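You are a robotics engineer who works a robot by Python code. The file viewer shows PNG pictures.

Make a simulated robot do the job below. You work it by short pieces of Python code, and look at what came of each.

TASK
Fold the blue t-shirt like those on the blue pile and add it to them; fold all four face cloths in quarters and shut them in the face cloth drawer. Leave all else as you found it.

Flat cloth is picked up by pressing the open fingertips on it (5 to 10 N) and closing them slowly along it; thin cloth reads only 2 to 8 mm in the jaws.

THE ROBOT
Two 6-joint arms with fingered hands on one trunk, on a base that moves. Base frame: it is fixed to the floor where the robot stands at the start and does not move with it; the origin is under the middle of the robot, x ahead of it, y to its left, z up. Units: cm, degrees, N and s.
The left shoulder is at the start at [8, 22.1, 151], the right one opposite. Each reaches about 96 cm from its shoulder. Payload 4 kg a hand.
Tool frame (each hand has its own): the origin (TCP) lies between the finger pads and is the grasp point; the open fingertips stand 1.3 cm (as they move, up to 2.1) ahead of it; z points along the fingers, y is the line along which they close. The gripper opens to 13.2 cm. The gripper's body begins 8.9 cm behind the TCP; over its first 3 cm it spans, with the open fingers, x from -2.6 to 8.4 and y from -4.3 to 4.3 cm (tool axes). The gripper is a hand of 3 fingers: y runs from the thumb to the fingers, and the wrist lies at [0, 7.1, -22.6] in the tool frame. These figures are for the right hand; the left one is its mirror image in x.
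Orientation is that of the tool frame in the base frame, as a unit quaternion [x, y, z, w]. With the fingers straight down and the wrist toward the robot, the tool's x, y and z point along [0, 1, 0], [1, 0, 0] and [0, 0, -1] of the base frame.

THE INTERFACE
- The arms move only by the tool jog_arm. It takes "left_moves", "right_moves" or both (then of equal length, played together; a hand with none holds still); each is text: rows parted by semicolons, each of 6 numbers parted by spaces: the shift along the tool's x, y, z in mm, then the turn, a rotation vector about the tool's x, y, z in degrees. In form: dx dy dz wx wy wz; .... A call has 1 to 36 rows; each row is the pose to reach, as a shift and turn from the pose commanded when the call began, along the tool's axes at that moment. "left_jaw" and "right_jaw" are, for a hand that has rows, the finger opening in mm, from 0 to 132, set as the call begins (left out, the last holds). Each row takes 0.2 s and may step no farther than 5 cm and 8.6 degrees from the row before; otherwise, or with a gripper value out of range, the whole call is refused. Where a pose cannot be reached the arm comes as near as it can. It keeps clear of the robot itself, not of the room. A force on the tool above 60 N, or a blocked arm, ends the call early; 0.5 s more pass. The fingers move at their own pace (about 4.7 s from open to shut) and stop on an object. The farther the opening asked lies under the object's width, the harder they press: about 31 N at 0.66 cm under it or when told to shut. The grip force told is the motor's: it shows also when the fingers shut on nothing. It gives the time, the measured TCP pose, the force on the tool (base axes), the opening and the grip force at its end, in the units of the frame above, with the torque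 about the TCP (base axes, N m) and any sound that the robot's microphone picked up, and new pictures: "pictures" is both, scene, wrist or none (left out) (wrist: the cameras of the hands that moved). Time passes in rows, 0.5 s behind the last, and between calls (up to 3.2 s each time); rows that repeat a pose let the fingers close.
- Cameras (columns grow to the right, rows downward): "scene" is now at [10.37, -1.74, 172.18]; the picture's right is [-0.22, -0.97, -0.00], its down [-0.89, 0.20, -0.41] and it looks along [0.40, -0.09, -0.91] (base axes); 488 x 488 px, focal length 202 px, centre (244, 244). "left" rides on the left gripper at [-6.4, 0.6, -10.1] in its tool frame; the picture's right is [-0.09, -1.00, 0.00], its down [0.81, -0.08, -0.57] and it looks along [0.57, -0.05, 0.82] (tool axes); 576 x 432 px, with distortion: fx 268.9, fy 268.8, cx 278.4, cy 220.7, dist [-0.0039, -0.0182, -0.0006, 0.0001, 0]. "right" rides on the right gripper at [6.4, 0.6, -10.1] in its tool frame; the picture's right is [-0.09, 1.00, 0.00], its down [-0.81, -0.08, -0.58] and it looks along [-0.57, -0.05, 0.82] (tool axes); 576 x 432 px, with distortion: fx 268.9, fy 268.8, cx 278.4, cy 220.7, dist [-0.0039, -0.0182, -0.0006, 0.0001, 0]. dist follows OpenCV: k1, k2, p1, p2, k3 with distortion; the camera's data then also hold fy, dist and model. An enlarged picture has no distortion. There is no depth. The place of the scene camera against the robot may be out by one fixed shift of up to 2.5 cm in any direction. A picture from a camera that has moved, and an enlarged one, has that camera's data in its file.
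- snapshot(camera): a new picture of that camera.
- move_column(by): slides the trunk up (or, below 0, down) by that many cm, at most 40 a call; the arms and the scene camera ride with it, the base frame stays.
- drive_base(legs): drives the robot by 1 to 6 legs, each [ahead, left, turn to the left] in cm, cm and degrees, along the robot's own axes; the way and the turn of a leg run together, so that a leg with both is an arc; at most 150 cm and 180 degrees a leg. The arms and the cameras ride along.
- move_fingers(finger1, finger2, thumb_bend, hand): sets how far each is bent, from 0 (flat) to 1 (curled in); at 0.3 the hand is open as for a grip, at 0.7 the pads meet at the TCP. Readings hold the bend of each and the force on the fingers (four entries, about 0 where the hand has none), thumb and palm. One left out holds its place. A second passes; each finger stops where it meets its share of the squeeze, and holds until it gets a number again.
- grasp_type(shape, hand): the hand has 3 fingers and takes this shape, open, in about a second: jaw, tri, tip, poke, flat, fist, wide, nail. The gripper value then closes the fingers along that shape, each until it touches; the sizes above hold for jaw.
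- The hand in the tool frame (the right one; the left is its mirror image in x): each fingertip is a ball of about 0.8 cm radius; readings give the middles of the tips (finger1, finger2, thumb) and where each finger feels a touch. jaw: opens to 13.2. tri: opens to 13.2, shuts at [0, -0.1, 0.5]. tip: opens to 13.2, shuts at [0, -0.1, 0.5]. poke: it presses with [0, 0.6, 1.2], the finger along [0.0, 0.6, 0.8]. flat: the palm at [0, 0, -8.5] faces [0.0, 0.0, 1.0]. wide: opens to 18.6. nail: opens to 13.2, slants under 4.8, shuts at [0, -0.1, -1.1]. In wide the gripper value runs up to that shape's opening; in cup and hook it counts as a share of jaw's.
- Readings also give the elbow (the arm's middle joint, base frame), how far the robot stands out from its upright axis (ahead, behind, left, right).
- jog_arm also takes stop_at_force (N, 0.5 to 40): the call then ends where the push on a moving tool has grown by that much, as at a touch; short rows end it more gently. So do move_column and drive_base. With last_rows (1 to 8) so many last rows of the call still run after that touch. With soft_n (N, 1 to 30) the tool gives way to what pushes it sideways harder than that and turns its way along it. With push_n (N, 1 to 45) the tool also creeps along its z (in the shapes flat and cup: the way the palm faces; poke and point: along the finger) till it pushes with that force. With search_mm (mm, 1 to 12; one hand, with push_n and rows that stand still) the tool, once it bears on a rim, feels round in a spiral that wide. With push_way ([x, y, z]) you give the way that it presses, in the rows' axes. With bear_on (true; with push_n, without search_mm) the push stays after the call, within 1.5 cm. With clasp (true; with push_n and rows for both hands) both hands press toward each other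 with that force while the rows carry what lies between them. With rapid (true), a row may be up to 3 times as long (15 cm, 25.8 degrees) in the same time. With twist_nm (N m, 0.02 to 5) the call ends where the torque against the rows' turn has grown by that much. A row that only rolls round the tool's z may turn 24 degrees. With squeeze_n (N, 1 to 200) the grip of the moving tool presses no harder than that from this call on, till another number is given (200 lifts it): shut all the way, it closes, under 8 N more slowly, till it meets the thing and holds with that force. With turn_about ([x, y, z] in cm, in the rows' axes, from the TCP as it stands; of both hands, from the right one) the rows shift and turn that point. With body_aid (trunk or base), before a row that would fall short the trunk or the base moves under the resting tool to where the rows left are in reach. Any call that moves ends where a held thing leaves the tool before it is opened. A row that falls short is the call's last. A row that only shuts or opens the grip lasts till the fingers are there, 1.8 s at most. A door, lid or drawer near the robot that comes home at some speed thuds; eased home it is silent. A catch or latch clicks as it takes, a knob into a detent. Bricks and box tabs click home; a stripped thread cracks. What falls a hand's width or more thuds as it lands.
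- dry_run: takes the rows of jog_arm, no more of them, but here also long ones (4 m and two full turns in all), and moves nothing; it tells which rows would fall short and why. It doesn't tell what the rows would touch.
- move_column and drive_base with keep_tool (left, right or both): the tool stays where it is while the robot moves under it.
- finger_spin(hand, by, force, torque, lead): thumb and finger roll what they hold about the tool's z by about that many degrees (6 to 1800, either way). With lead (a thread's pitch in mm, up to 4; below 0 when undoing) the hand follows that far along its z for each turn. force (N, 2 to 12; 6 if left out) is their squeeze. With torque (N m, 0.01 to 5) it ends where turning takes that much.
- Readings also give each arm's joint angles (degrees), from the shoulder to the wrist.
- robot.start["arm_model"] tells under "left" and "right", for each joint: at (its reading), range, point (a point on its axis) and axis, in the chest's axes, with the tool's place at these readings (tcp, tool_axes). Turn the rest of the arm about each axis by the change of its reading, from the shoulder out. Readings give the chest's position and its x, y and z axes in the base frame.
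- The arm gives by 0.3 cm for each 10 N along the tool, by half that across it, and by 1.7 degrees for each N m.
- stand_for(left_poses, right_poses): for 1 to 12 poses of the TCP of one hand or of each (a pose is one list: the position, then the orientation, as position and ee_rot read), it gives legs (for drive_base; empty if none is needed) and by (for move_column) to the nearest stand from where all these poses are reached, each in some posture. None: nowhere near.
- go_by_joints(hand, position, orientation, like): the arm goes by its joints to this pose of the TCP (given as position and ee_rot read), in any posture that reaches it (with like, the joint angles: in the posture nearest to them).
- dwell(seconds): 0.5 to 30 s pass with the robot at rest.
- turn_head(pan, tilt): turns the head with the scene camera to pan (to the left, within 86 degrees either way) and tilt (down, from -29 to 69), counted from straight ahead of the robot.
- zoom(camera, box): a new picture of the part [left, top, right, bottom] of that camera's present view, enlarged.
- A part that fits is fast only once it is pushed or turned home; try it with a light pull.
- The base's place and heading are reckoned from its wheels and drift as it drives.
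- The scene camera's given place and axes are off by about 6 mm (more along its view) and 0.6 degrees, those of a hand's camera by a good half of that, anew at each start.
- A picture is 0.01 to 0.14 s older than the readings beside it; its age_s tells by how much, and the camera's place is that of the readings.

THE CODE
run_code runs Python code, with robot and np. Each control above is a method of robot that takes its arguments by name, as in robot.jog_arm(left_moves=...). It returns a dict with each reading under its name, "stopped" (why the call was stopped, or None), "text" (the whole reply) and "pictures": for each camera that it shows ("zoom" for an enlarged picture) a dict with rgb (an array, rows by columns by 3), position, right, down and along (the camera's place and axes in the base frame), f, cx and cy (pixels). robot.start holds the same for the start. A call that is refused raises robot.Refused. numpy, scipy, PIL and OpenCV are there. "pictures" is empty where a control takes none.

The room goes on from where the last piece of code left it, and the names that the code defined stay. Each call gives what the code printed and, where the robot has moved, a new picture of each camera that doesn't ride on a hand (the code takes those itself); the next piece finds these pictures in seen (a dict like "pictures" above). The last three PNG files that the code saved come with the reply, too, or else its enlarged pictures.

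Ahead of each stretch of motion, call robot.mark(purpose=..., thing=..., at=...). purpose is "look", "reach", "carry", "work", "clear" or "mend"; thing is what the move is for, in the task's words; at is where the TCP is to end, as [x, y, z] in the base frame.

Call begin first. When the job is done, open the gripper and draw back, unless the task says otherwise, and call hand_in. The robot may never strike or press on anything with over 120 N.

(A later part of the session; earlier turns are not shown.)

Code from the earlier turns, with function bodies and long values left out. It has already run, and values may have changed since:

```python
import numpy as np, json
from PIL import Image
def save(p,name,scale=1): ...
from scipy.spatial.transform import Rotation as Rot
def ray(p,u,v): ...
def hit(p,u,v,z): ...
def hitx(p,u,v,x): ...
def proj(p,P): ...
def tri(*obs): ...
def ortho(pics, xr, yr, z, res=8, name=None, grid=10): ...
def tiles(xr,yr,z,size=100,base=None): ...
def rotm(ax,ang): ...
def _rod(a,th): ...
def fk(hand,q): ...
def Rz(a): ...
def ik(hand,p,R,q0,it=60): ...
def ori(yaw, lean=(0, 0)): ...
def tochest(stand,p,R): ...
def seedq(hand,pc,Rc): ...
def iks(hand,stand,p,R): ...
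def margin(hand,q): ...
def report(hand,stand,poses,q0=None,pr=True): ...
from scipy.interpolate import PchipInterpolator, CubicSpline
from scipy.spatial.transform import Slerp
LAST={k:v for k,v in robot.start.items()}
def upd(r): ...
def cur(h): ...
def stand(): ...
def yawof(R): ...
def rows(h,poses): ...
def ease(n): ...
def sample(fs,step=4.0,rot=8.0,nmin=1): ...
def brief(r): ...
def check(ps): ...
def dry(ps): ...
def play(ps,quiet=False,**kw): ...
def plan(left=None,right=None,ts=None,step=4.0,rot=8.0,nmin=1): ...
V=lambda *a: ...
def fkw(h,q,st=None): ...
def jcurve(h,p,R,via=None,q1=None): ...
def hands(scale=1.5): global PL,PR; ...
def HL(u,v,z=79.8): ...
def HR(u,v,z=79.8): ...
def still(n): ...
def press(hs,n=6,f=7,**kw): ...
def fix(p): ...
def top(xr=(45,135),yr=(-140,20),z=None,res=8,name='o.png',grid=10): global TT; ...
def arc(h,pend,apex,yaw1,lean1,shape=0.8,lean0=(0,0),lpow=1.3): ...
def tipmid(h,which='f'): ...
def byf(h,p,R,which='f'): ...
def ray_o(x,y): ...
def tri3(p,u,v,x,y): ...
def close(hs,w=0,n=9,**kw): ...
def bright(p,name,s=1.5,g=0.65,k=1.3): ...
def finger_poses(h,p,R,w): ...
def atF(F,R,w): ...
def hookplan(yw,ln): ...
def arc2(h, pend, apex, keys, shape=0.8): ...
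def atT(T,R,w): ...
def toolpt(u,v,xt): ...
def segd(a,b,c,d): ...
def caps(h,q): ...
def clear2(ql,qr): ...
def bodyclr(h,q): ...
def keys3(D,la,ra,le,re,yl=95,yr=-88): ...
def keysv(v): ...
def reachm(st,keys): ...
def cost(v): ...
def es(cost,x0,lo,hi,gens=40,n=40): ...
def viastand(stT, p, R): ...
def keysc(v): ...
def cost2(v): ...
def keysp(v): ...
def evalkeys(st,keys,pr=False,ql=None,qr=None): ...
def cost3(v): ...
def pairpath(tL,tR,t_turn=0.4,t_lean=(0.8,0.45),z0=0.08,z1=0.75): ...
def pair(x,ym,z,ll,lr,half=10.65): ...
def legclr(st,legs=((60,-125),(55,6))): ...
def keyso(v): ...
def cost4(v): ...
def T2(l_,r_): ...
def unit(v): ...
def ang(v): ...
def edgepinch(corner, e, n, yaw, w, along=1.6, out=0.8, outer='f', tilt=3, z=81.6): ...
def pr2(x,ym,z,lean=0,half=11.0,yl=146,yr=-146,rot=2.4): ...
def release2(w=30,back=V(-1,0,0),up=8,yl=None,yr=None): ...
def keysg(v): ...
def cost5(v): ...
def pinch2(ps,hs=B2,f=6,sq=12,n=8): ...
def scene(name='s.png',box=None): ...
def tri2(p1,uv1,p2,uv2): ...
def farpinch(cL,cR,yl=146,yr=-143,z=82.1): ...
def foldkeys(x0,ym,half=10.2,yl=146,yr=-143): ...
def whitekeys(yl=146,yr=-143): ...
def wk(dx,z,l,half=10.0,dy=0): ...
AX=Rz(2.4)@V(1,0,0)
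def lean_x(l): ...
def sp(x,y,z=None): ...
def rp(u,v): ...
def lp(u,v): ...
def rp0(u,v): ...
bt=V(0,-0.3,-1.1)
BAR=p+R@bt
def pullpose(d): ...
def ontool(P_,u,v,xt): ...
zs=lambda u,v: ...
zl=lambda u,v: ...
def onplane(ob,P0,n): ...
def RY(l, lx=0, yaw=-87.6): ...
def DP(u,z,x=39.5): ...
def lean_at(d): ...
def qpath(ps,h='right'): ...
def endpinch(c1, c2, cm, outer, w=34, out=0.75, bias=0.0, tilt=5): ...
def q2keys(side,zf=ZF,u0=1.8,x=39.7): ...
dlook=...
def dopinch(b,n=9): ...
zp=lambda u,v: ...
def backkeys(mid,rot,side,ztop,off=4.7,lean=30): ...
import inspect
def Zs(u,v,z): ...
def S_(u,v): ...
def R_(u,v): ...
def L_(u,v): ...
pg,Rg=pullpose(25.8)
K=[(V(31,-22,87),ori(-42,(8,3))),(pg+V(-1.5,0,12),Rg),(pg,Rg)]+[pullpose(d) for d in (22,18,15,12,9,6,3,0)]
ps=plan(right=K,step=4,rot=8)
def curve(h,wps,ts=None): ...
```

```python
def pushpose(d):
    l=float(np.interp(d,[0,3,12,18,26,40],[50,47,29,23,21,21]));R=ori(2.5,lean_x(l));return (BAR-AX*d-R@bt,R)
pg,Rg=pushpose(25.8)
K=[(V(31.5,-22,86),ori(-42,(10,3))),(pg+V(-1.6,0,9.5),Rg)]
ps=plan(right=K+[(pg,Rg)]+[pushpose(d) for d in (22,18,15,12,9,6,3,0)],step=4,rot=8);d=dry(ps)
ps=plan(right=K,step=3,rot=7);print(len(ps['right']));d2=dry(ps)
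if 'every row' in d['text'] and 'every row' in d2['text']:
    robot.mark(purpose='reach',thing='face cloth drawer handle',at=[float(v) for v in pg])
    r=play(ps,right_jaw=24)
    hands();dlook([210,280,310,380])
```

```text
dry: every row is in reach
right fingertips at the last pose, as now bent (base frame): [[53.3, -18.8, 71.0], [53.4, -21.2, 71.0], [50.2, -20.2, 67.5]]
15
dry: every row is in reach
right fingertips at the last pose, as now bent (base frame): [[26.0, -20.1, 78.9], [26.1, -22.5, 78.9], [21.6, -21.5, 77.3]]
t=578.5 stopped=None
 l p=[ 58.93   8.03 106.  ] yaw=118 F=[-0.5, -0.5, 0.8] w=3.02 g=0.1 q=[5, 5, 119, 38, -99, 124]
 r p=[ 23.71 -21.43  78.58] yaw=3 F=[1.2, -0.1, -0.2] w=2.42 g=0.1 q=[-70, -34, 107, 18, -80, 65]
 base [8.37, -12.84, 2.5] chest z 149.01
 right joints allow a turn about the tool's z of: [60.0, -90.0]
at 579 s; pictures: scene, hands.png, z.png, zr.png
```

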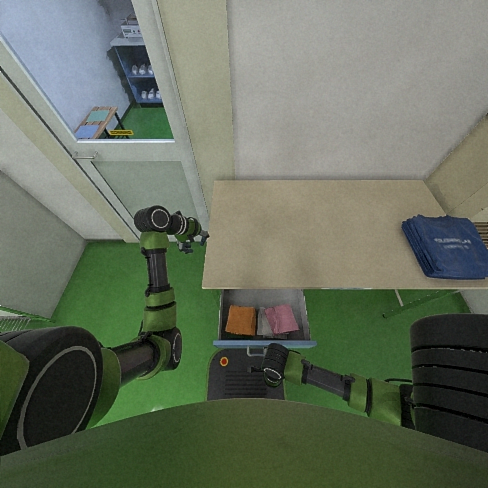

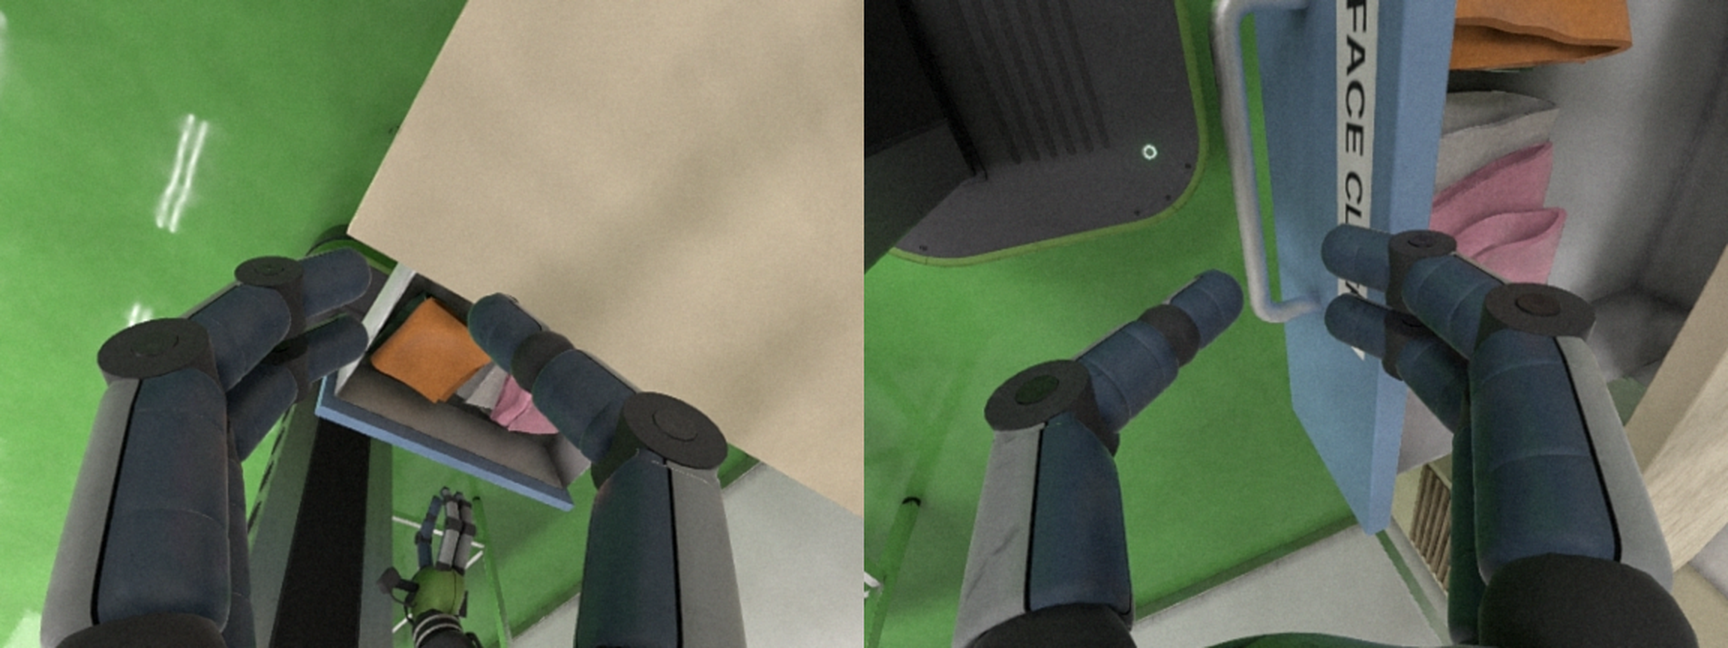

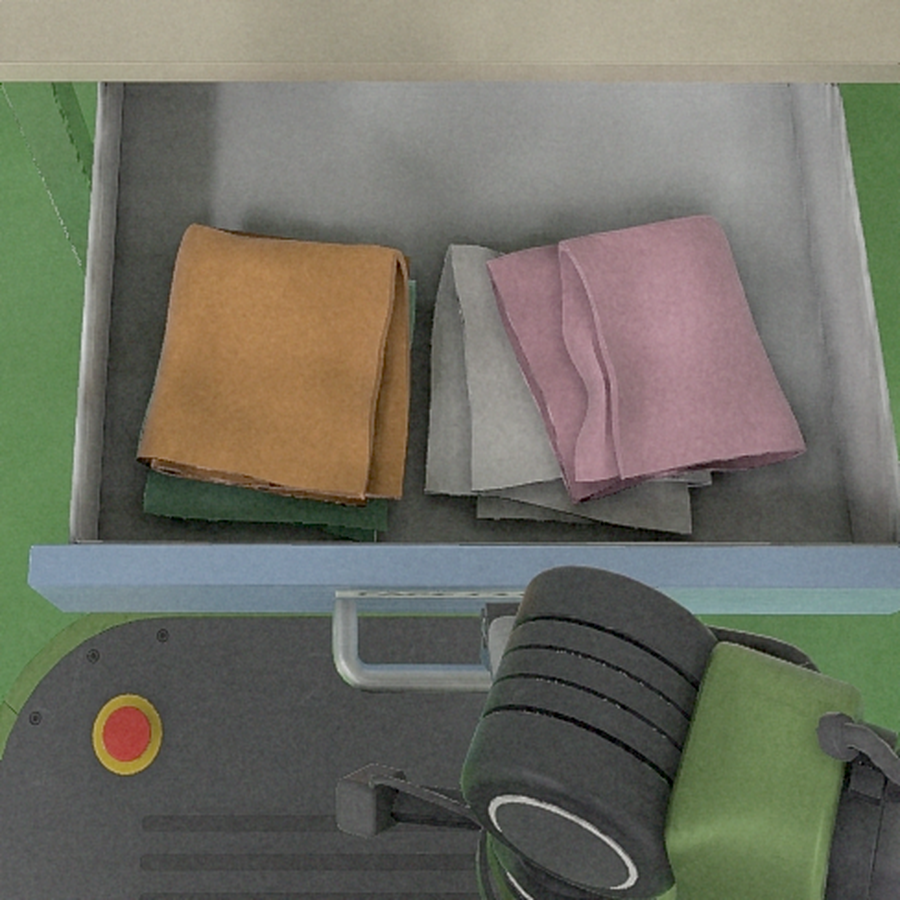

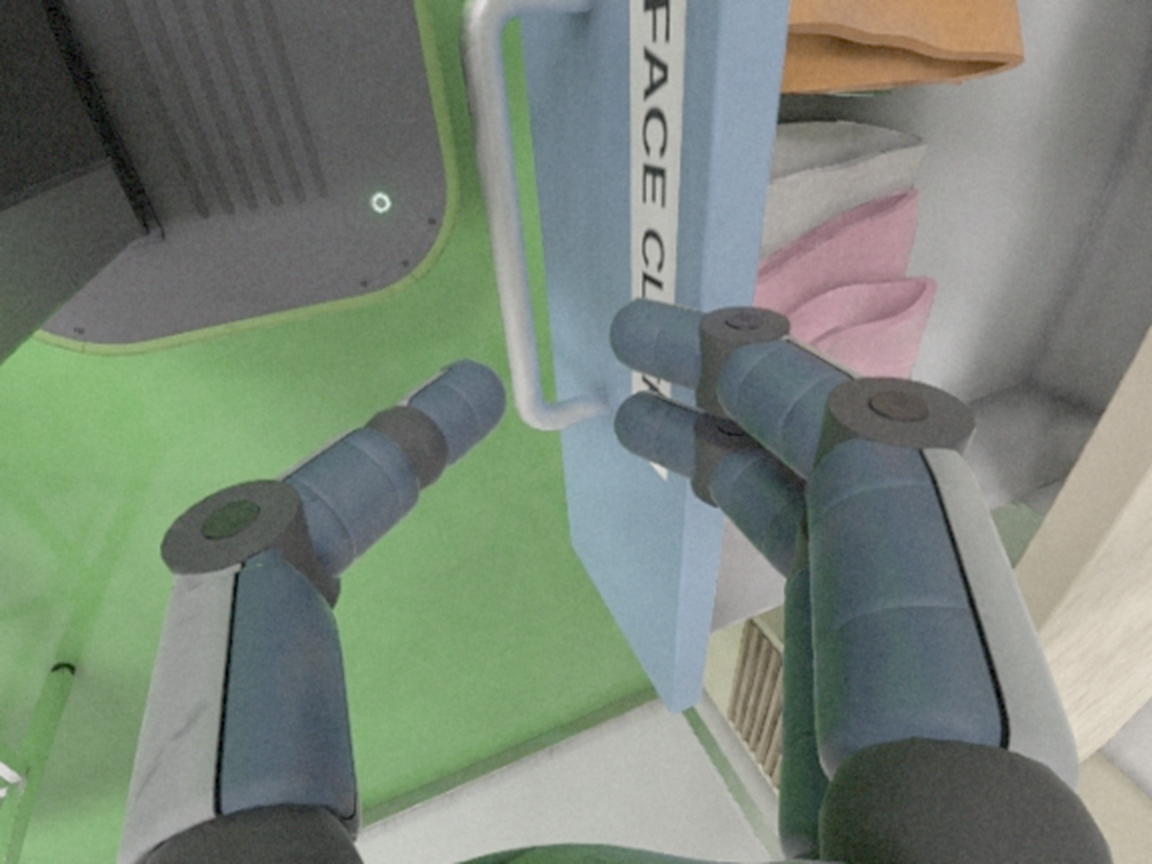

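```python
for u,v in [(484,60),(503,225),(526,390)]: print(np.round(hit(PR,u/2,v/2,70.03),2))
print(BAR-AX*26)
print('panel top front',[np.round(hit(PR,u/2,v/2,76),2) for u,v in [(720,20),(703,280),(675,705)]])
print('knuckle',LAST['right_fingertips'])
```

```text
[ 25.14 -14.65  70.03]
[ 25.22 -19.16  70.03]
[ 25.48 -25.44  70.03]
[ 24.42 -21.35  70.03]
panel top front [array([ 28.82, -14.29,  76.  ]), array([ 29.04, -19.96,  76.  ]), array([ 30.02, -41.74,  76.  ])]
knuckle [[1.14, 2.04, 0.47], [-1.16, 1.96, 0.49], [-0.04, -2.11, 0.43]]
at 579 s; pictures: none, as the robot has not moved
```

```python
p0,R0=cur('right')
KN=[]
for u,v,x in [(744,323,2.0),(900,405,2.1)]:
    o,d=ray(PR,u/2,v/2);ot=R0.T@(o-p0);dt=R0.T@d;P=ot+dt*(x-ot[0])/dt[0];print(np.round(P,2));KN.append(P)
pg,Rg=pushpose(25.3)
for l in (15,21,26):
    R=ori(2.5,lean_x(l));p=BAR-AX*25.3-R@bt
    print(l,np.round(p,1),[np.round(p+R@k,1) for k in KN+[V(1.2,2.0,.5)]])
```

```text
[ 2.    3.78 -0.36]
[ 2.1   4.97 -3.74]
15 [ 25.7 -21.3  69. ] [array([ 29.2, -19.1,  70.4]), array([ 29.4, -19. ,  73.9]), array([ 27.7, -20. ,  69.1])]
21 [ 25.8 -21.3  69.1] [array([ 29.1, -19.1,  70.8]), array([ 29. , -19.1,  74.4]), array([ 27.8, -20. ,  69.4])]
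26 [ 25.9 -21.3  69.2] [array([ 29. , -19.2,  71.1]), array([ 28.6, -19.1,  74.7]), array([ 27.8, -20. ,  69.6])]
at 579 s; pictures: none, as the robot has not moved
```

```python
def pushpose(d):
    l=float(np.interp(d,[0,3,12,18,26,40],[50,47,32,27,26,26]));R=ori(2.5,lean_x(l));return (BAR-AX*d-R@bt,R)
pg,Rg=pushpose(25.3)
K=[(V(24.5,-21.35,74),Rg),(V(24.9,-21.35,71.2),Rg),(V(25.0,-21.33,69.3),Rg)]
ps=plan(right=K+[(pg,Rg)]+[pushpose(d) for d in (22,18,15,12,9,6,3,0)],step=3,rot=8);d=dry(ps)
ps=plan(right=K,step=1.2,rot=7);print(len(ps['right']))
if 'every row' in d['text']:
    r=play(ps,right_jaw=21,stop_at_force=8)
    hands()
```

```text
dry: every row is in reach
right fingertips at the last pose, as now bent (base frame): [[53.0, -18.8, 70.7], [53.1, -21.2, 70.7], [50.4, -20.1, 67.6]]
10
t=582.8 stopped=None
 l p=[ 58.95   8.04 105.99] yaw=118 F=[-0.1, -0.3, 0.8] w=3.02 g=0.0 q=[5, 5, 119, 38, -99, 124]
 r p=[ 25.03 -21.3   69.29] yaw=3 F=[0.8, 0.4, -0.3] w=2.08 g=0.1 q=[-72, -26, 85, 15, -64, 64]
 base [8.37, -12.84, 2.5] chest z 149.01
 right joints allow a turn about the tool's z of: [50.0, -120.0]
at 583 s; pictures: scene, hands.png
```

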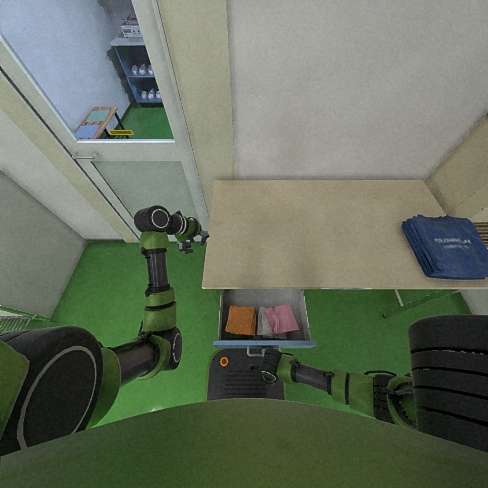

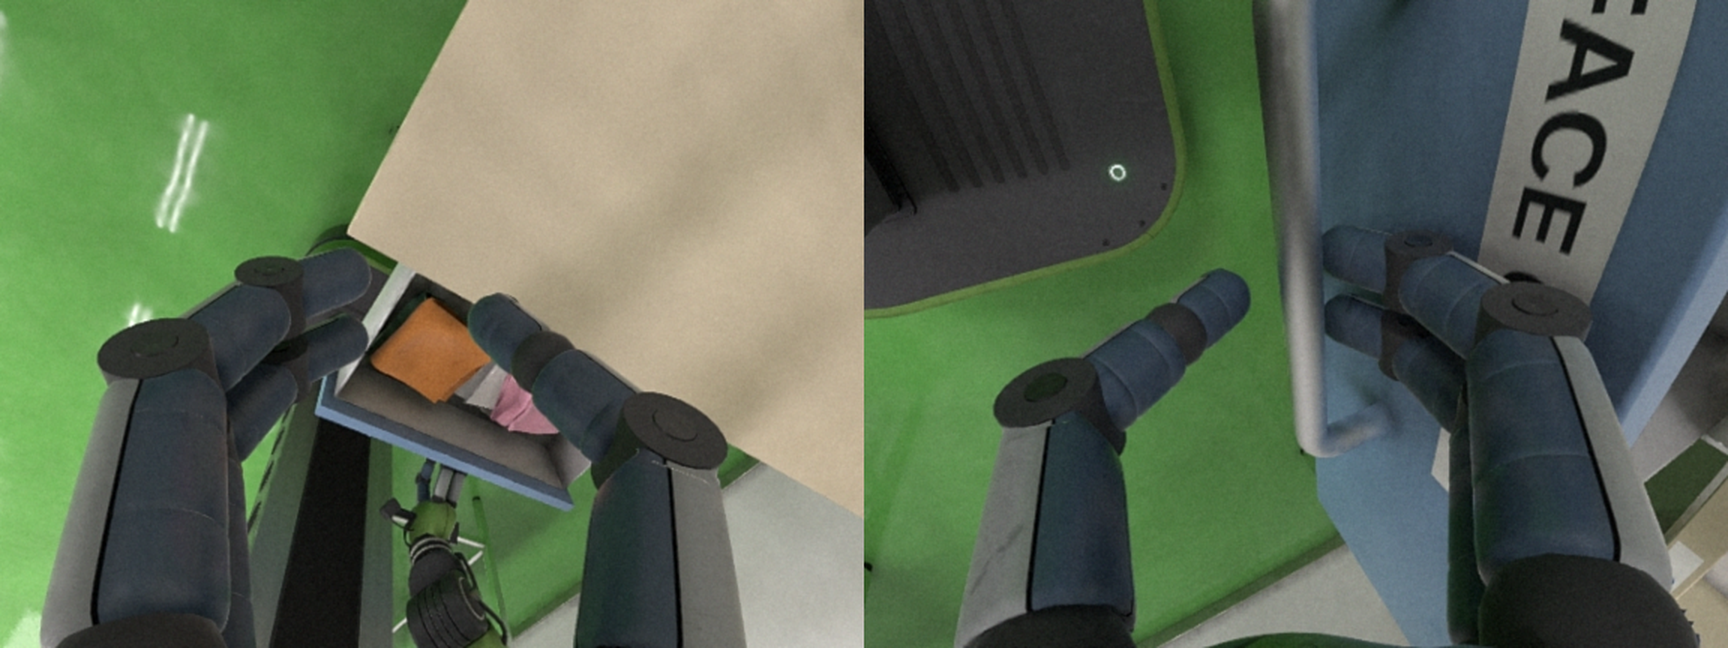

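```python
p0,R0=cur('right')
rowsP=[(p0+(pg-p0)*f,Rg) for f in (0.2,0.5,0.8,1.0)]
n=20
ds=[25.3-(25.3-5.0)*(0.5*(t)+0.5*(3*t*t-2*t**3)) for t in np.linspace(0,1,n+1)[1:]]
rowsP+=[pushpose(d) for d in ds]
ps={'right':rowsP};d=dry(ps)
if 'every row' in d['text']:
    robot.mark(purpose='work',thing='face cloth drawer',at=[float(v) for v in pushpose(0)[0]])
    r=play(ps,right_jaw=0,squeeze_n=20)
    hands()
```

```text
dry: every row is in reach
right fingertips at the last pose, as now bent (base frame): [[47.9, -19.1, 70.4], [48.1, -21.5, 70.5], [45.3, -20.4, 67.9]]
t=588.1 stopped=None
 l p=[ 58.97   8.01 105.99] yaw=118 F=[-0.4, -0.2, 0.6] w=3.02 g=0.1 q=[5, 5, 119, 38, -99, 124]
 r p=[ 46.18 -20.56  69.4 ] yaw=2 F=[-1.4, -0.1, -18.5] w=0.0 g=19.6 q=[-35, -13, 72, -3, -55, 36]
 base [8.37, -12.84, 2.5] chest z 149.0
 right joints allow a turn about the tool's z of: [90.0, -220.0]
at 588 s; pictures: scene, hands.png
```

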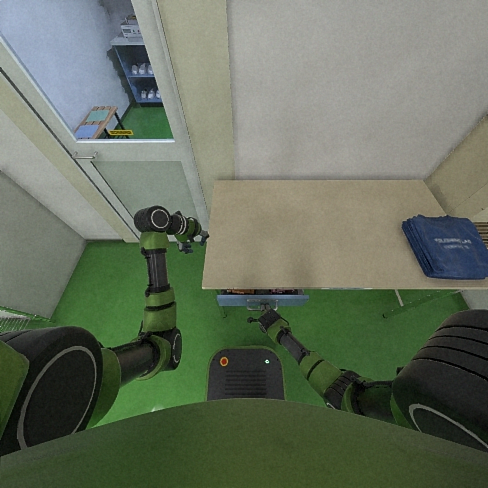

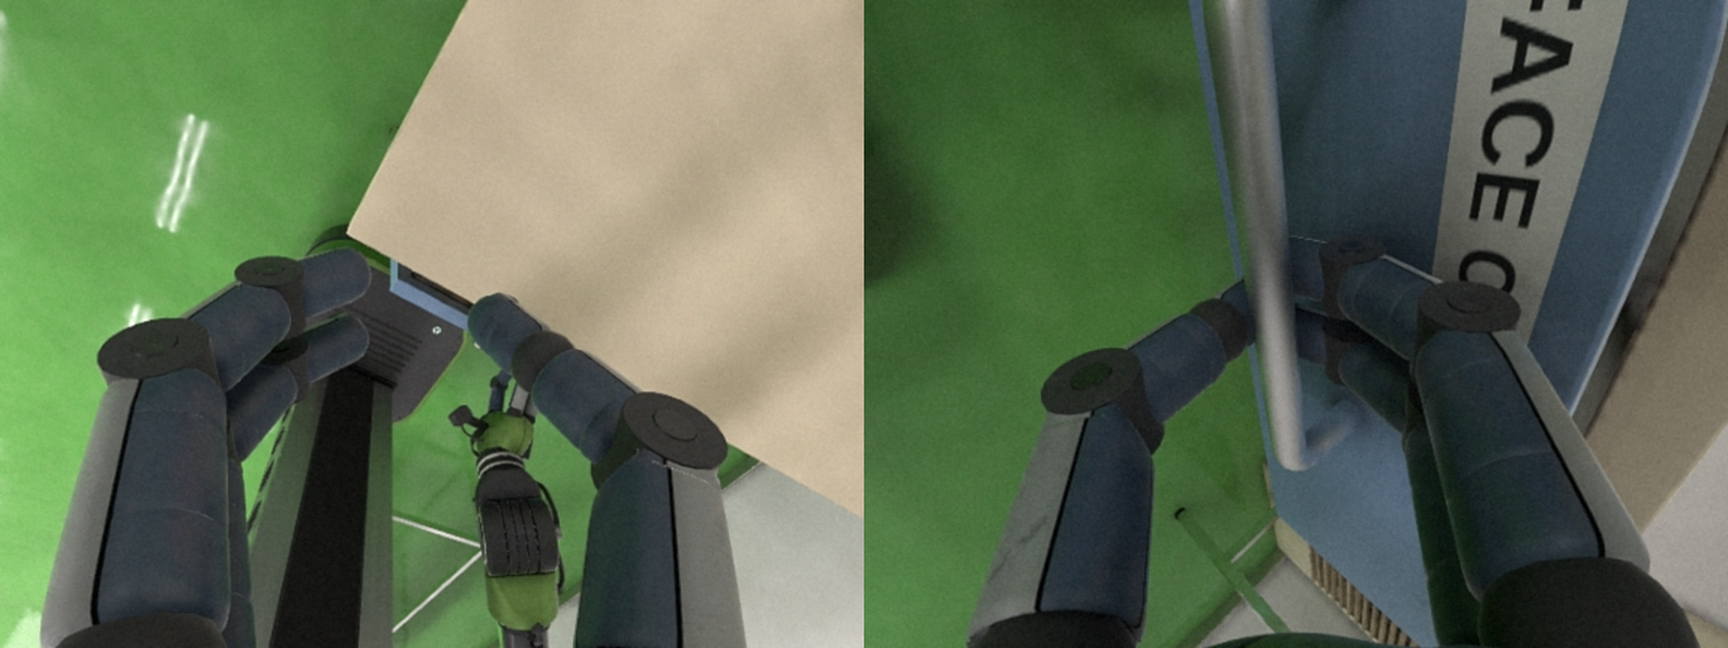

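```python
def pp(d,dz):
    p,R=pushpose(max(d,0));return (p+AX*max(-d,0)+V(0,0,dz),R)
rowsP=[pp(4.7,-0.25)]+[pp(d,-0.45) for d in (4.2,3.7,3.2,2.7,2.2,1.8,1.4,1.1,0.8,0.55,0.3,0.1,-0.1,-0.3,-0.5,-0.7,-0.9,-1.1)]
ps={'right':rowsP};d=dry(ps)
if 'every row' in d['text']:
    r=play(ps,stop_at_force=9)
    hands();scene('s.png',[200,260,330,350]);print(LAST['right_finger forces'])
```

```text
dry: every row is in reach
right fingertips at the last pose, as now bent (base frame): [[52.8, -18.8, 69.1], [52.9, -21.2, 69.1], [52.5, -20.0, 68.6]]
t=592.1 stopped=stopped in row 18 (right hand): the force on the tool changed by as much as was asked; the commanded pose now lies on the row's line, as far along as the tool got
 l p=[ 58.96   8.05 105.97] yaw=118 F=[-0.2, -0.2, 0.8] w=3.02 g=0.0 q=[5, 5, 119, 38, -99, 124]
 r p=[ 52.17 -19.99  69.19] yaw=3 F=[1.5, -0.4, -4.5] w=0.0 g=19.8 q=[-31, -7, 63, -7, -47, 35]
 base [8.37, -12.84, 2.5] chest z 149.01
 right joints allow a turn about the tool's z of: [120.0, -110.0] | stopped in row 18 (right hand): the force on the tool changed by as much as was asked; the commanded pose now lies on the row's line, as far along as the tool got
[0.0, 0.0, 0.0, 0.0, 1.2, 0.0]
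at 592 s; pictures: scene, hands.png, s.png
```

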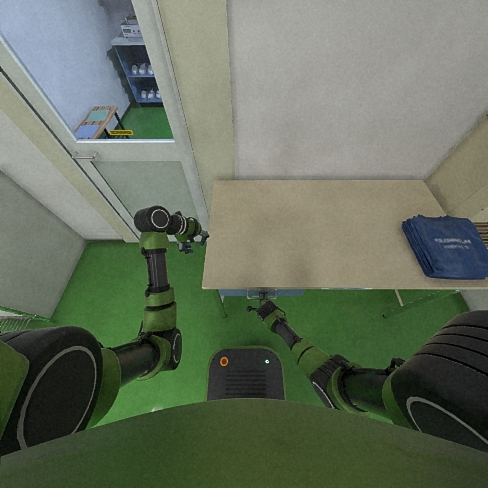

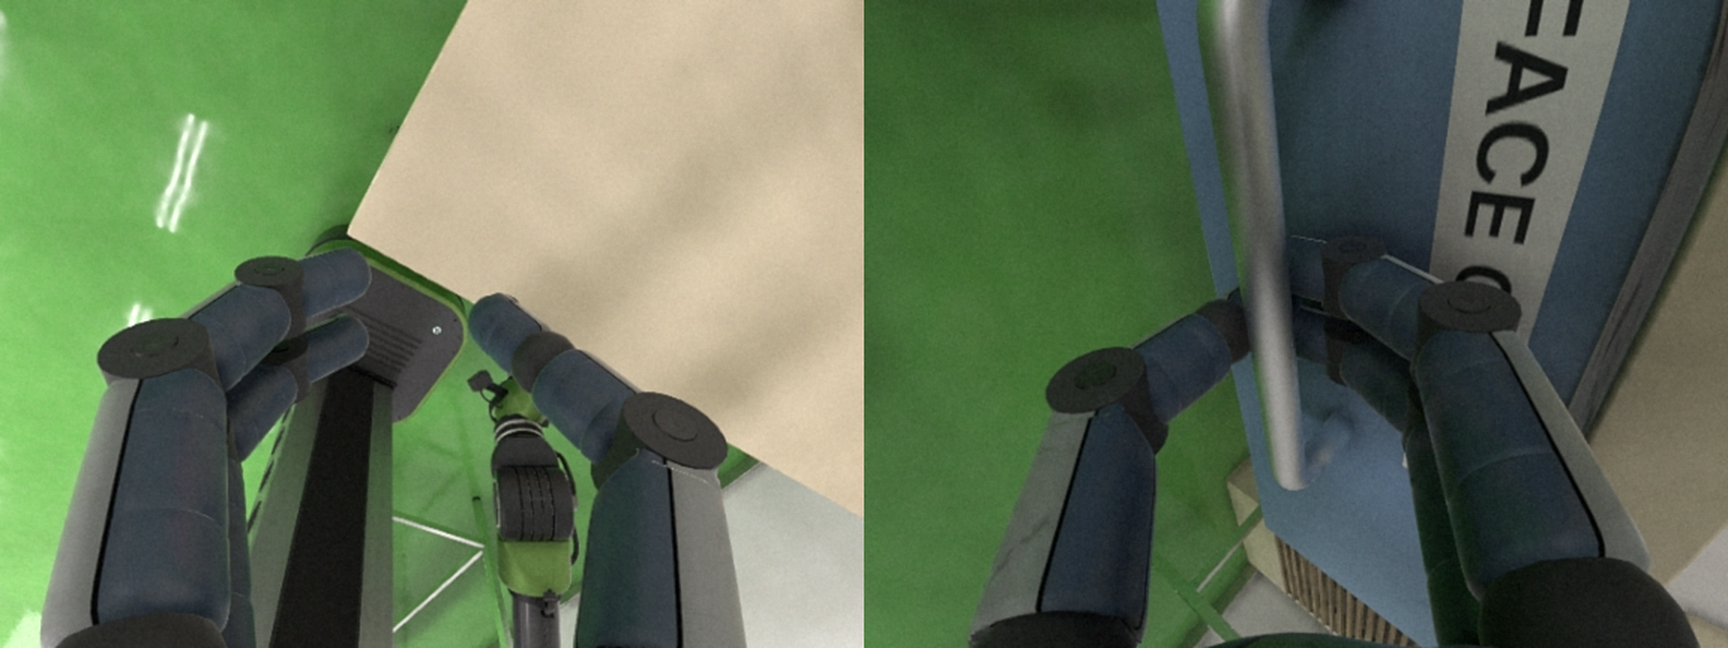

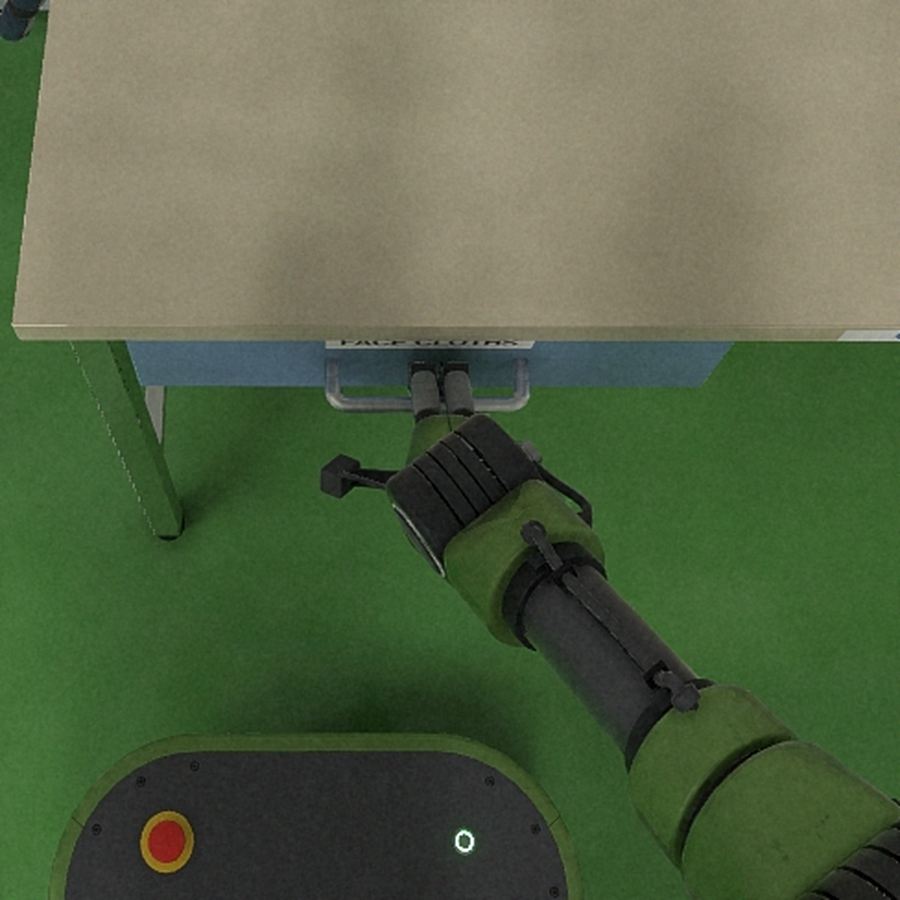

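```python
ZS=fix(robot.zoom(camera='scene',box=[230,275,300,315])['pictures']['zoom'])
print(ZS['rgb'].shape)
Image.fromarray(np.clip((ZS['rgb']/255.)**0.7*255,0,255).astype(np.uint8)).resize((ZS['rgb'].shape[1]*2,ZS['rgb'].shape[0]*2),Image.LANCZOS).save('z.png')
S0=robot.start['pictures']['scene']
Image.fromarray(S0['rgb'].astype(np.uint8)).resize((976,976),Image.LANCZOS).save('s0.png')
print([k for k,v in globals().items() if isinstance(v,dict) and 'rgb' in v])
import os;print(os.listdir('.'))
print('bar R',[np.round(hit(PR,(u-864)/1.5,v/1.5,70.03),2) for u,v in [(1240,60),(1263,250),(1288,470)]])
```

```text
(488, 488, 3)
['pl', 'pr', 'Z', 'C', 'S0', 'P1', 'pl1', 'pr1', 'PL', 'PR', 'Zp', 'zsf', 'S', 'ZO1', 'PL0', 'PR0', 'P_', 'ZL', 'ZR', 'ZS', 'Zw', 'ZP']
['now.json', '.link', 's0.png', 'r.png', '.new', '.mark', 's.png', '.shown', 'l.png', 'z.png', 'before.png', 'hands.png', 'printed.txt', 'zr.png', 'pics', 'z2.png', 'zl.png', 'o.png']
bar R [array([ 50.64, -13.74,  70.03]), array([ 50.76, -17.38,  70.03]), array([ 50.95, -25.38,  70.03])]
at 592 s; pictures: z.png, s0.png
```

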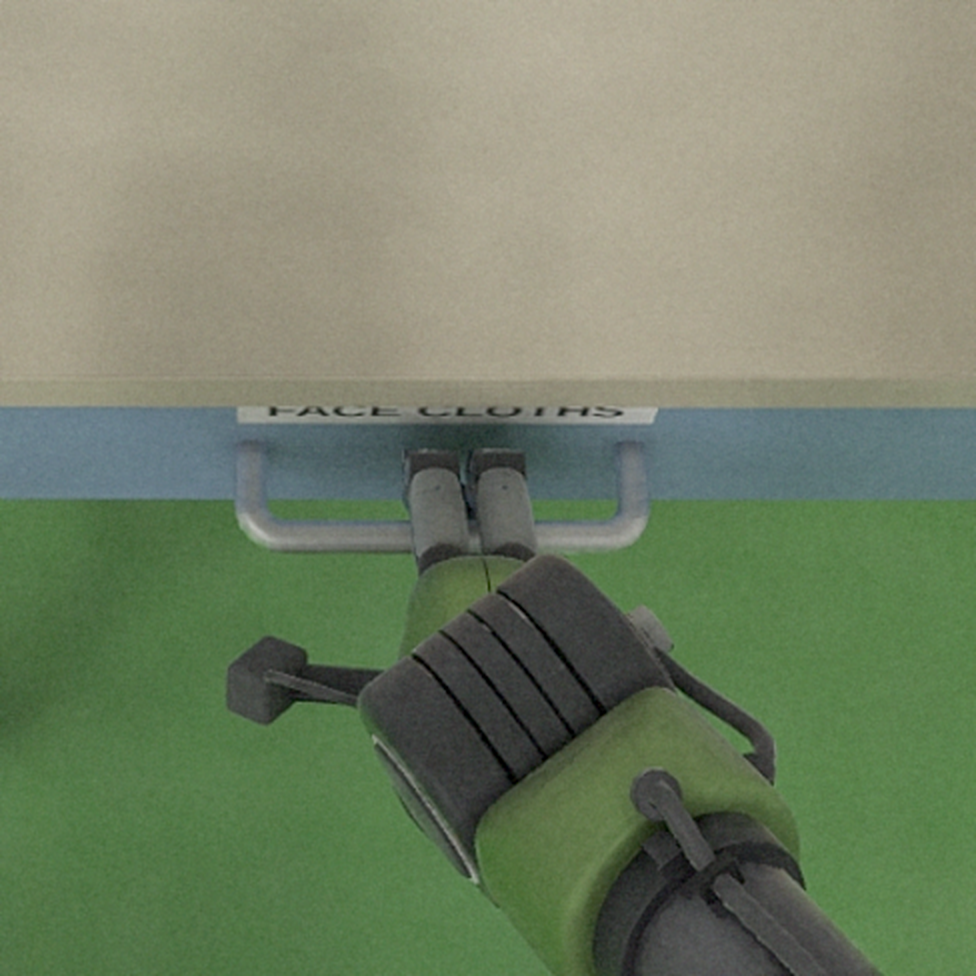

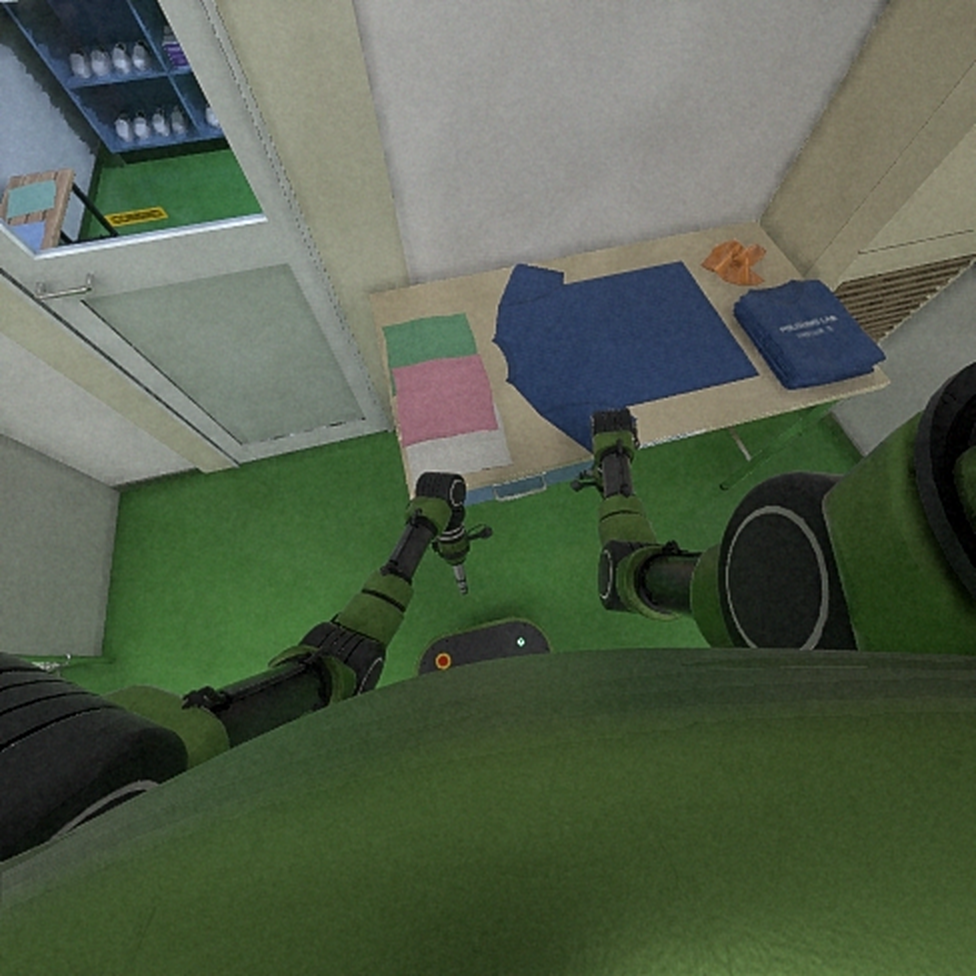

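```python
e=hit(ZS,340/2,379/2,79.8);b=hit(ZS,340/2,536/2,70.03);print('now edge',np.round(e,2),'bar',np.round(b,2),'offset',round(float((e-b)@AX),2))
c=S0['rgb'][228:262,240:290].astype(np.uint8)
Image.fromarray(np.clip((c/255.)**0.7*255,0,255).astype(np.uint8)).resize((1000,680),Image.BICUBIC).save('s0.png')
```

```text
now edge [ 52.62 -16.1   79.8 ] bar [ 50.22 -16.56  70.03] offset 2.42
at 592 s; pictures: s0.png
```

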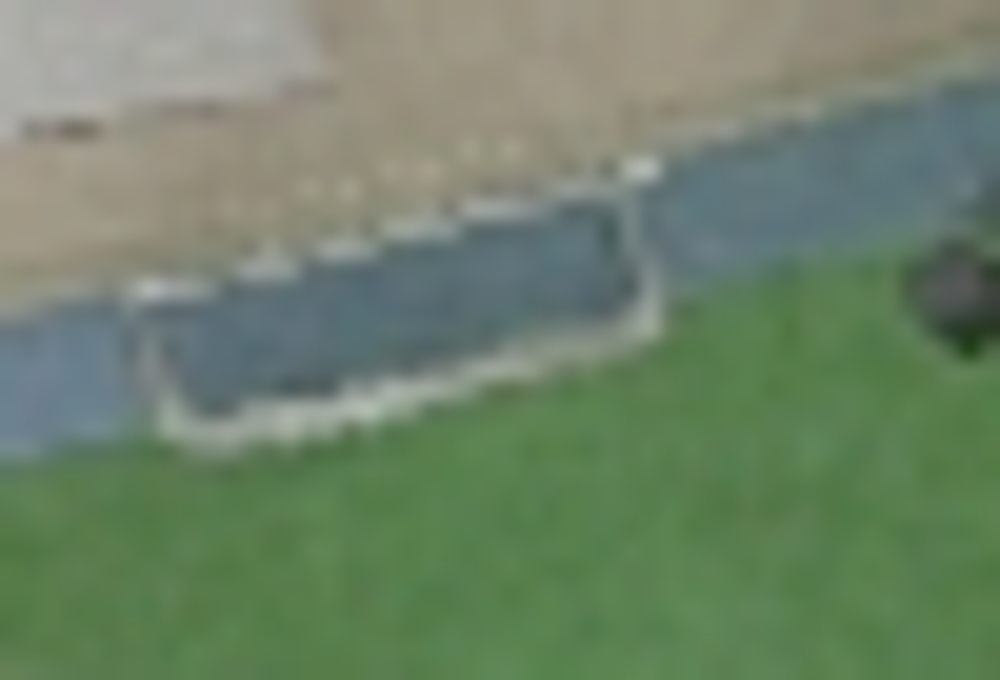

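```python
S0f=fix(dict(S0))
def s0(u,v,z): return hit(S0f,240+u/20-0.5,228+v/20-0.5,z)
for zl in (76.8,77.3):
    A=s0(60,305,zl);B=s0(900,97,zl);dd=unit(B-A);nrm=V(-dd[1],dd[0],0);nrm*=np.sign(nrm[0])
    offs=[round(float((A-s0(u,v,70.03))@nrm),2) for u,v in [(260,422),(400,396),(560,350)]]
    e=hit(ZS,340/2-.25,406/2-.25,zl);b=hit(ZS,340/2-.25,536/2-.25,70.03)
    print(zl,'start',offs,'now',round(float((e-b)@AX),2))
print(sorted(os.listdir('pics'))[:10],len(os.listdir('pics')))
```

```text
76.8 start [1.88, 2.15, 1.99] now 2.52
77.3 start [1.66, 1.93, 1.77] now 2.35
['000_left.json', '000_left.png', '000_right.json', '000_right.png', '000_scene.json', '000_scene.png', '001_scene.json', '001_scene.png', '002_zoom.json', '002_zoom.png'] 1790
at 592 s; pictures: none, as the robot has not moved
```

```python
import json
fs=sorted([f for f in os.listdir('pics') if f.endswith('.json')],key=lambda f:int(f.split('_')[0]))
j=json.load(open('pics/002_zoom.json'));print(j)
out=[]
for f in fs:
    if 'zoom' not in f: continue
    j=json.load(open('pics/'+f))
    try:
        o=np.array(j['position']);
        if o[2]<140: continue
        v=BAR-o;z=v@np.array(j['along']);u=j['cx']+j['f']*(v@np.array(j['right']))/z;w=j['cy']+j['f']*(v@np.array(j['down']))/z
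        if z>0 and 30<u<458 and 30<w<458: out.append((f,round(j['f']),np.round(o).tolist(),round(u),round(w)))
    except Exception as e: print(f,e);break
for o in out[:40]: print(o)
```

```text
{'position': [10.37, -1.74, 172.18], 'right': [-0.2227, -0.9749, -0.0003], 'down': [-0.8899, 0.2034, -0.4082], 'along': [0.398, -0.0906, -0.9129], 'f': 351.5, 'cx': 129.0, 'cy': 338.1, 'age_s': 0.026}
('002_zoom.json', 352, [10.0, -2.0, 172.0], 158, 345)
('003_zoom.json', 820, [10.0, -2.0, 172.0], 348, 440)
('005_zoom.json', 615, [10.0, -2.0, 172.0], 78, 391)
('010_zoom.json', 352, [10.0, -2.0, 172.0], 158, 345)
('016_zoom.json', 984, [10.0, -2.0, 172.0], 457, 265)
('023_zoom.json', 1406, [10.0, -2.0, 172.0], 249, 232)
('035_zoom.json', 984, [10.0, -2.0, 172.0], 458, 259)
('054_zoom.json', 984, [30.0, -67.0, 163.0], 136, 262)
('080_zoom.json', 984, [30.0, -67.0, 163.0], 146, 266)
('096_zoom.json', 984, [30.0, -67.0, 163.0], 145, 268)
('109_zoom.json', 984, [30.0, -67.0, 163.0], 106, 185)
('122_zoom.json', 984, [30.0, -67.0, 163.0], 106, 185)
('134_zoom.json', 984, [30.0, -67.0, 163.0], 87, 209)
('155_zoom.json', 984, [30.0, -67.0, 163.0], 87, 209)
('173_zoom.json', 984, [30.0, -67.0, 163.0], 87, 209)
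('184_zoom.json', 984, [30.0, -67.0, 163.0], 87, 209)
('207_zoom.json', 984, [30.0, -67.0, 163.0], 87, 209)
('221_zoom.json', 984, [30.0, -67.0, 163.0], 156, 207)
('233_zoom.json', 984, [30.0, -67.0, 163.0], 156, 207)
('245_zoom.json', 984, [30.0, -67.0, 163.0], 156, 207)
('274_zoom.json', 984, [30.0, -67.0, 163.0], 156, 207)
('289_zoom.json', 984, [30.0, -67.0, 163.0], 160, 209)
('300_zoom.json', 984, [30.0, -67.0, 163.0], 155, 209)
('312_zoom.json', 984, [49.0, -62.0, 158.0], 133, 375)
('332_zoom.json', 984, [49.0, -62.0, 158.0], 132, 376)
('344_zoom.json', 984, [49.0, -62.0, 158.0], 133, 373)
('357_zoom.json', 984, [49.0, -62.0, 158.0], 133, 226)
('414_zoom.json', 984, [30.0, -34.0, 154.0], 179, 408)
('426_zoom.json', 984, [30.0, -34.0, 154.0], 234, 304)
('438_zoom.json', 984, [30.0, -34.0, 154.0], 234, 304)
('449_zoom.json', 984, [30.0, -34.0, 154.0], 233, 305)
('558_zoom.json', 984, [23.0, -63.0, 172.0], 49, 174)
('647_zoom.json', 984, [34.0, -31.0, 168.0], 434, 131)
('657_zoom.json', 703, [34.0, -31.0, 168.0], 114, 442)
('659_zoom.json', 703, [34.0, -31.0, 168.0], 114, 442)
('667_zoom.json', 984, [34.0, -31.0, 168.0], 434, 131)
('679_zoom.json', 984, [34.0, -31.0, 168.0], 434, 130)
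('701_zoom.json', 984, [34.0, -30.0, 151.0], 74, 204)
('720_zoom.json', 492, [34.0, -30.0, 151.0], 291, 387)
('730_zoom.json', 615, [18.0, -35.0, 168.0], 145, 282)
at 592 s; pictures: none, as the robot has not moved
```

```python
J=json.load(open('pics/023_zoom.json'));im=np.array(Image.open('pics/023_zoom.png').convert('RGB'));J['rgb']=im
Image.fromarray(np.clip((im/255.)**0.7*255,0,255).astype(np.uint8)).resize((976,976),Image.LANCZOS).save('s0.png')
```

```text
at 592 s; pictures: s0.png
```

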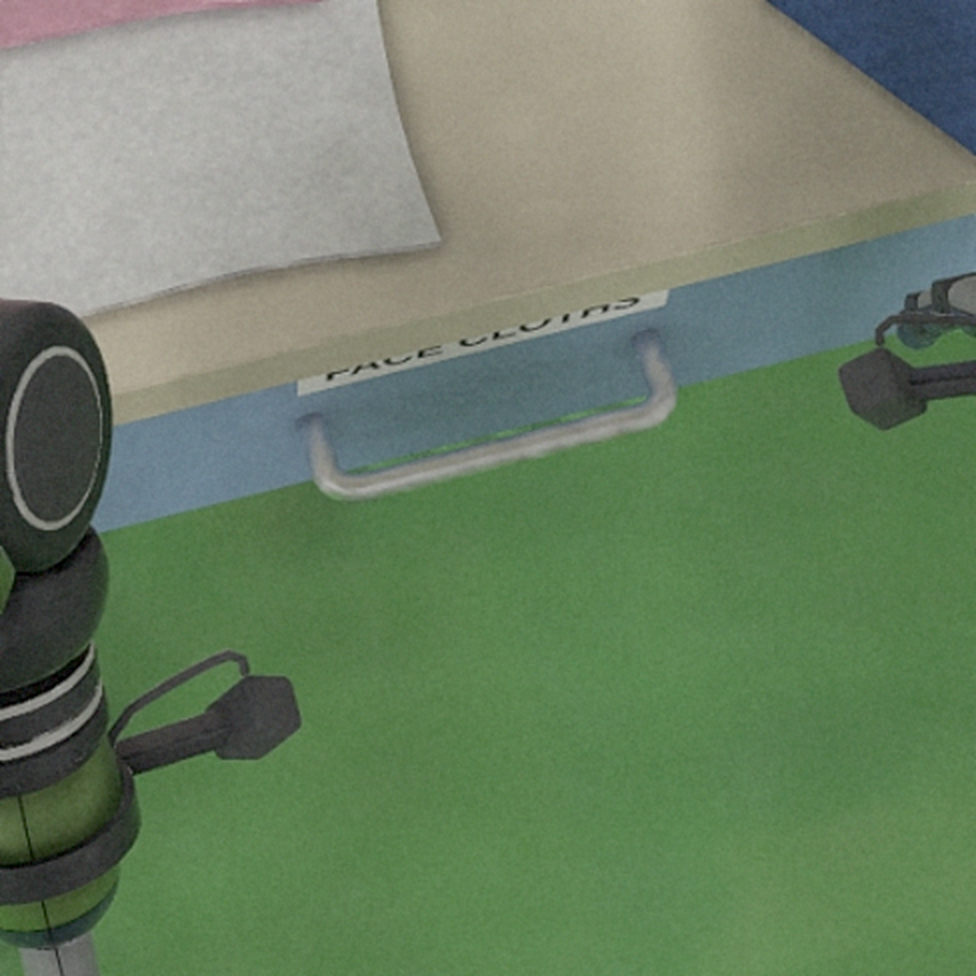

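```python
for k in('position','right','down','along'): J[k]=np.array(J[k],float)
Jf=fix(J)
def j_(u,v,z): return hit(Jf,u/2-.25,v/2-.25,z)
def n_(u,v,z): return hit(ZS,u/2-.25,v/2-.25,z)
A=j_(115,425,76.8);B=j_(975,213,76.8);dd=unit(B-A);nrm=V(-dd[1],dd[0],0);nrm*=np.sign(nrm[0]);print(np.round(A,1),np.round(B,1),nrm)
print('start: bar',[round(float((A-j_(u,v,70.03))@nrm),2) for u,v in [(370,484),(500,451),(630,418)]],'label low',[round(float((A-j_(u,v,73))@nrm),2) for u,v in [(299,395),(667,303)]],'panel low',[round(float((A-j_(u,v,63.5))@nrm),2) for u,v in [(105,530),(840,344)]])
E=n_(340,406,76.8)
print('now: bar',[round(float((E-n_(u,v,70.03))@AX),2) for u,v in [(300,536),(380,536),(580,537)]],'label low',[round(float((E-n_(u,v,73))@AX),2) for u,v in [(238,423),(656,424)]],'panel low',[round(float((E-n_(u,v,63.5))@AX),2) for u,v in [(100,499),(800,500)]])
```

```text
[51.1 -5.8 76.8] [ 52.5 -39.8  76.8] [1.   0.04 0.  ]
start: bar [2.12, 2.11, 2.09] label low [-1.04, -1.08] panel low [-1.31, -1.39]
now: bar [2.52, 2.52, 2.55] label low [-0.7, -0.67] panel low [-0.91, -0.89]
at 592 s; pictures: none, as the robot has not moved
```

```python
p0,R0=cur('right')
ps={'right':[(p0+AX*a+V(0,0,-0.1*min(a/0.3,1)),R0) for a in np.arange(0.1,1.01,0.1)]}
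r=play(ps,stop_at_force=16)
ZS=fix(robot.zoom(camera='scene',box=[230,275,300,315])['pictures']['zoom'])
Image.fromarray(np.clip((ZS['rgb']/255.)**0.7*255,0,255).astype(np.uint8)).resize((ZS['rgb'].shape[1]*2,ZS['rgb'].shape[0]*2),Image.LANCZOS).save('z.png')
hands();print(LAST['right_finger forces'])
```

```text
t=594.5 stopped=None
 l p=[ 58.92   8.06 106.  ] yaw=118 F=[-0.2, -0.5, 0.9] w=3.02 g=0.1 q=[5, 5, 119, 38, -99, 124]
 r p=[ 52.89 -20.02  69.  ] yaw=3 F=[-1.8, 0.2, -5.7] w=0.0 g=20.2 q=[-30, -5, 61, -7, -47, 34]
 base [8.37, -12.84, 2.5] chest z 149.01
 right joints allow a turn about the tool's z of: [120.0, -110.0]
[0.0, 0.0, 0.0, 0.0, 5.6, 0.1]
at 594 s; pictures: scene, z.png, hands.png
```

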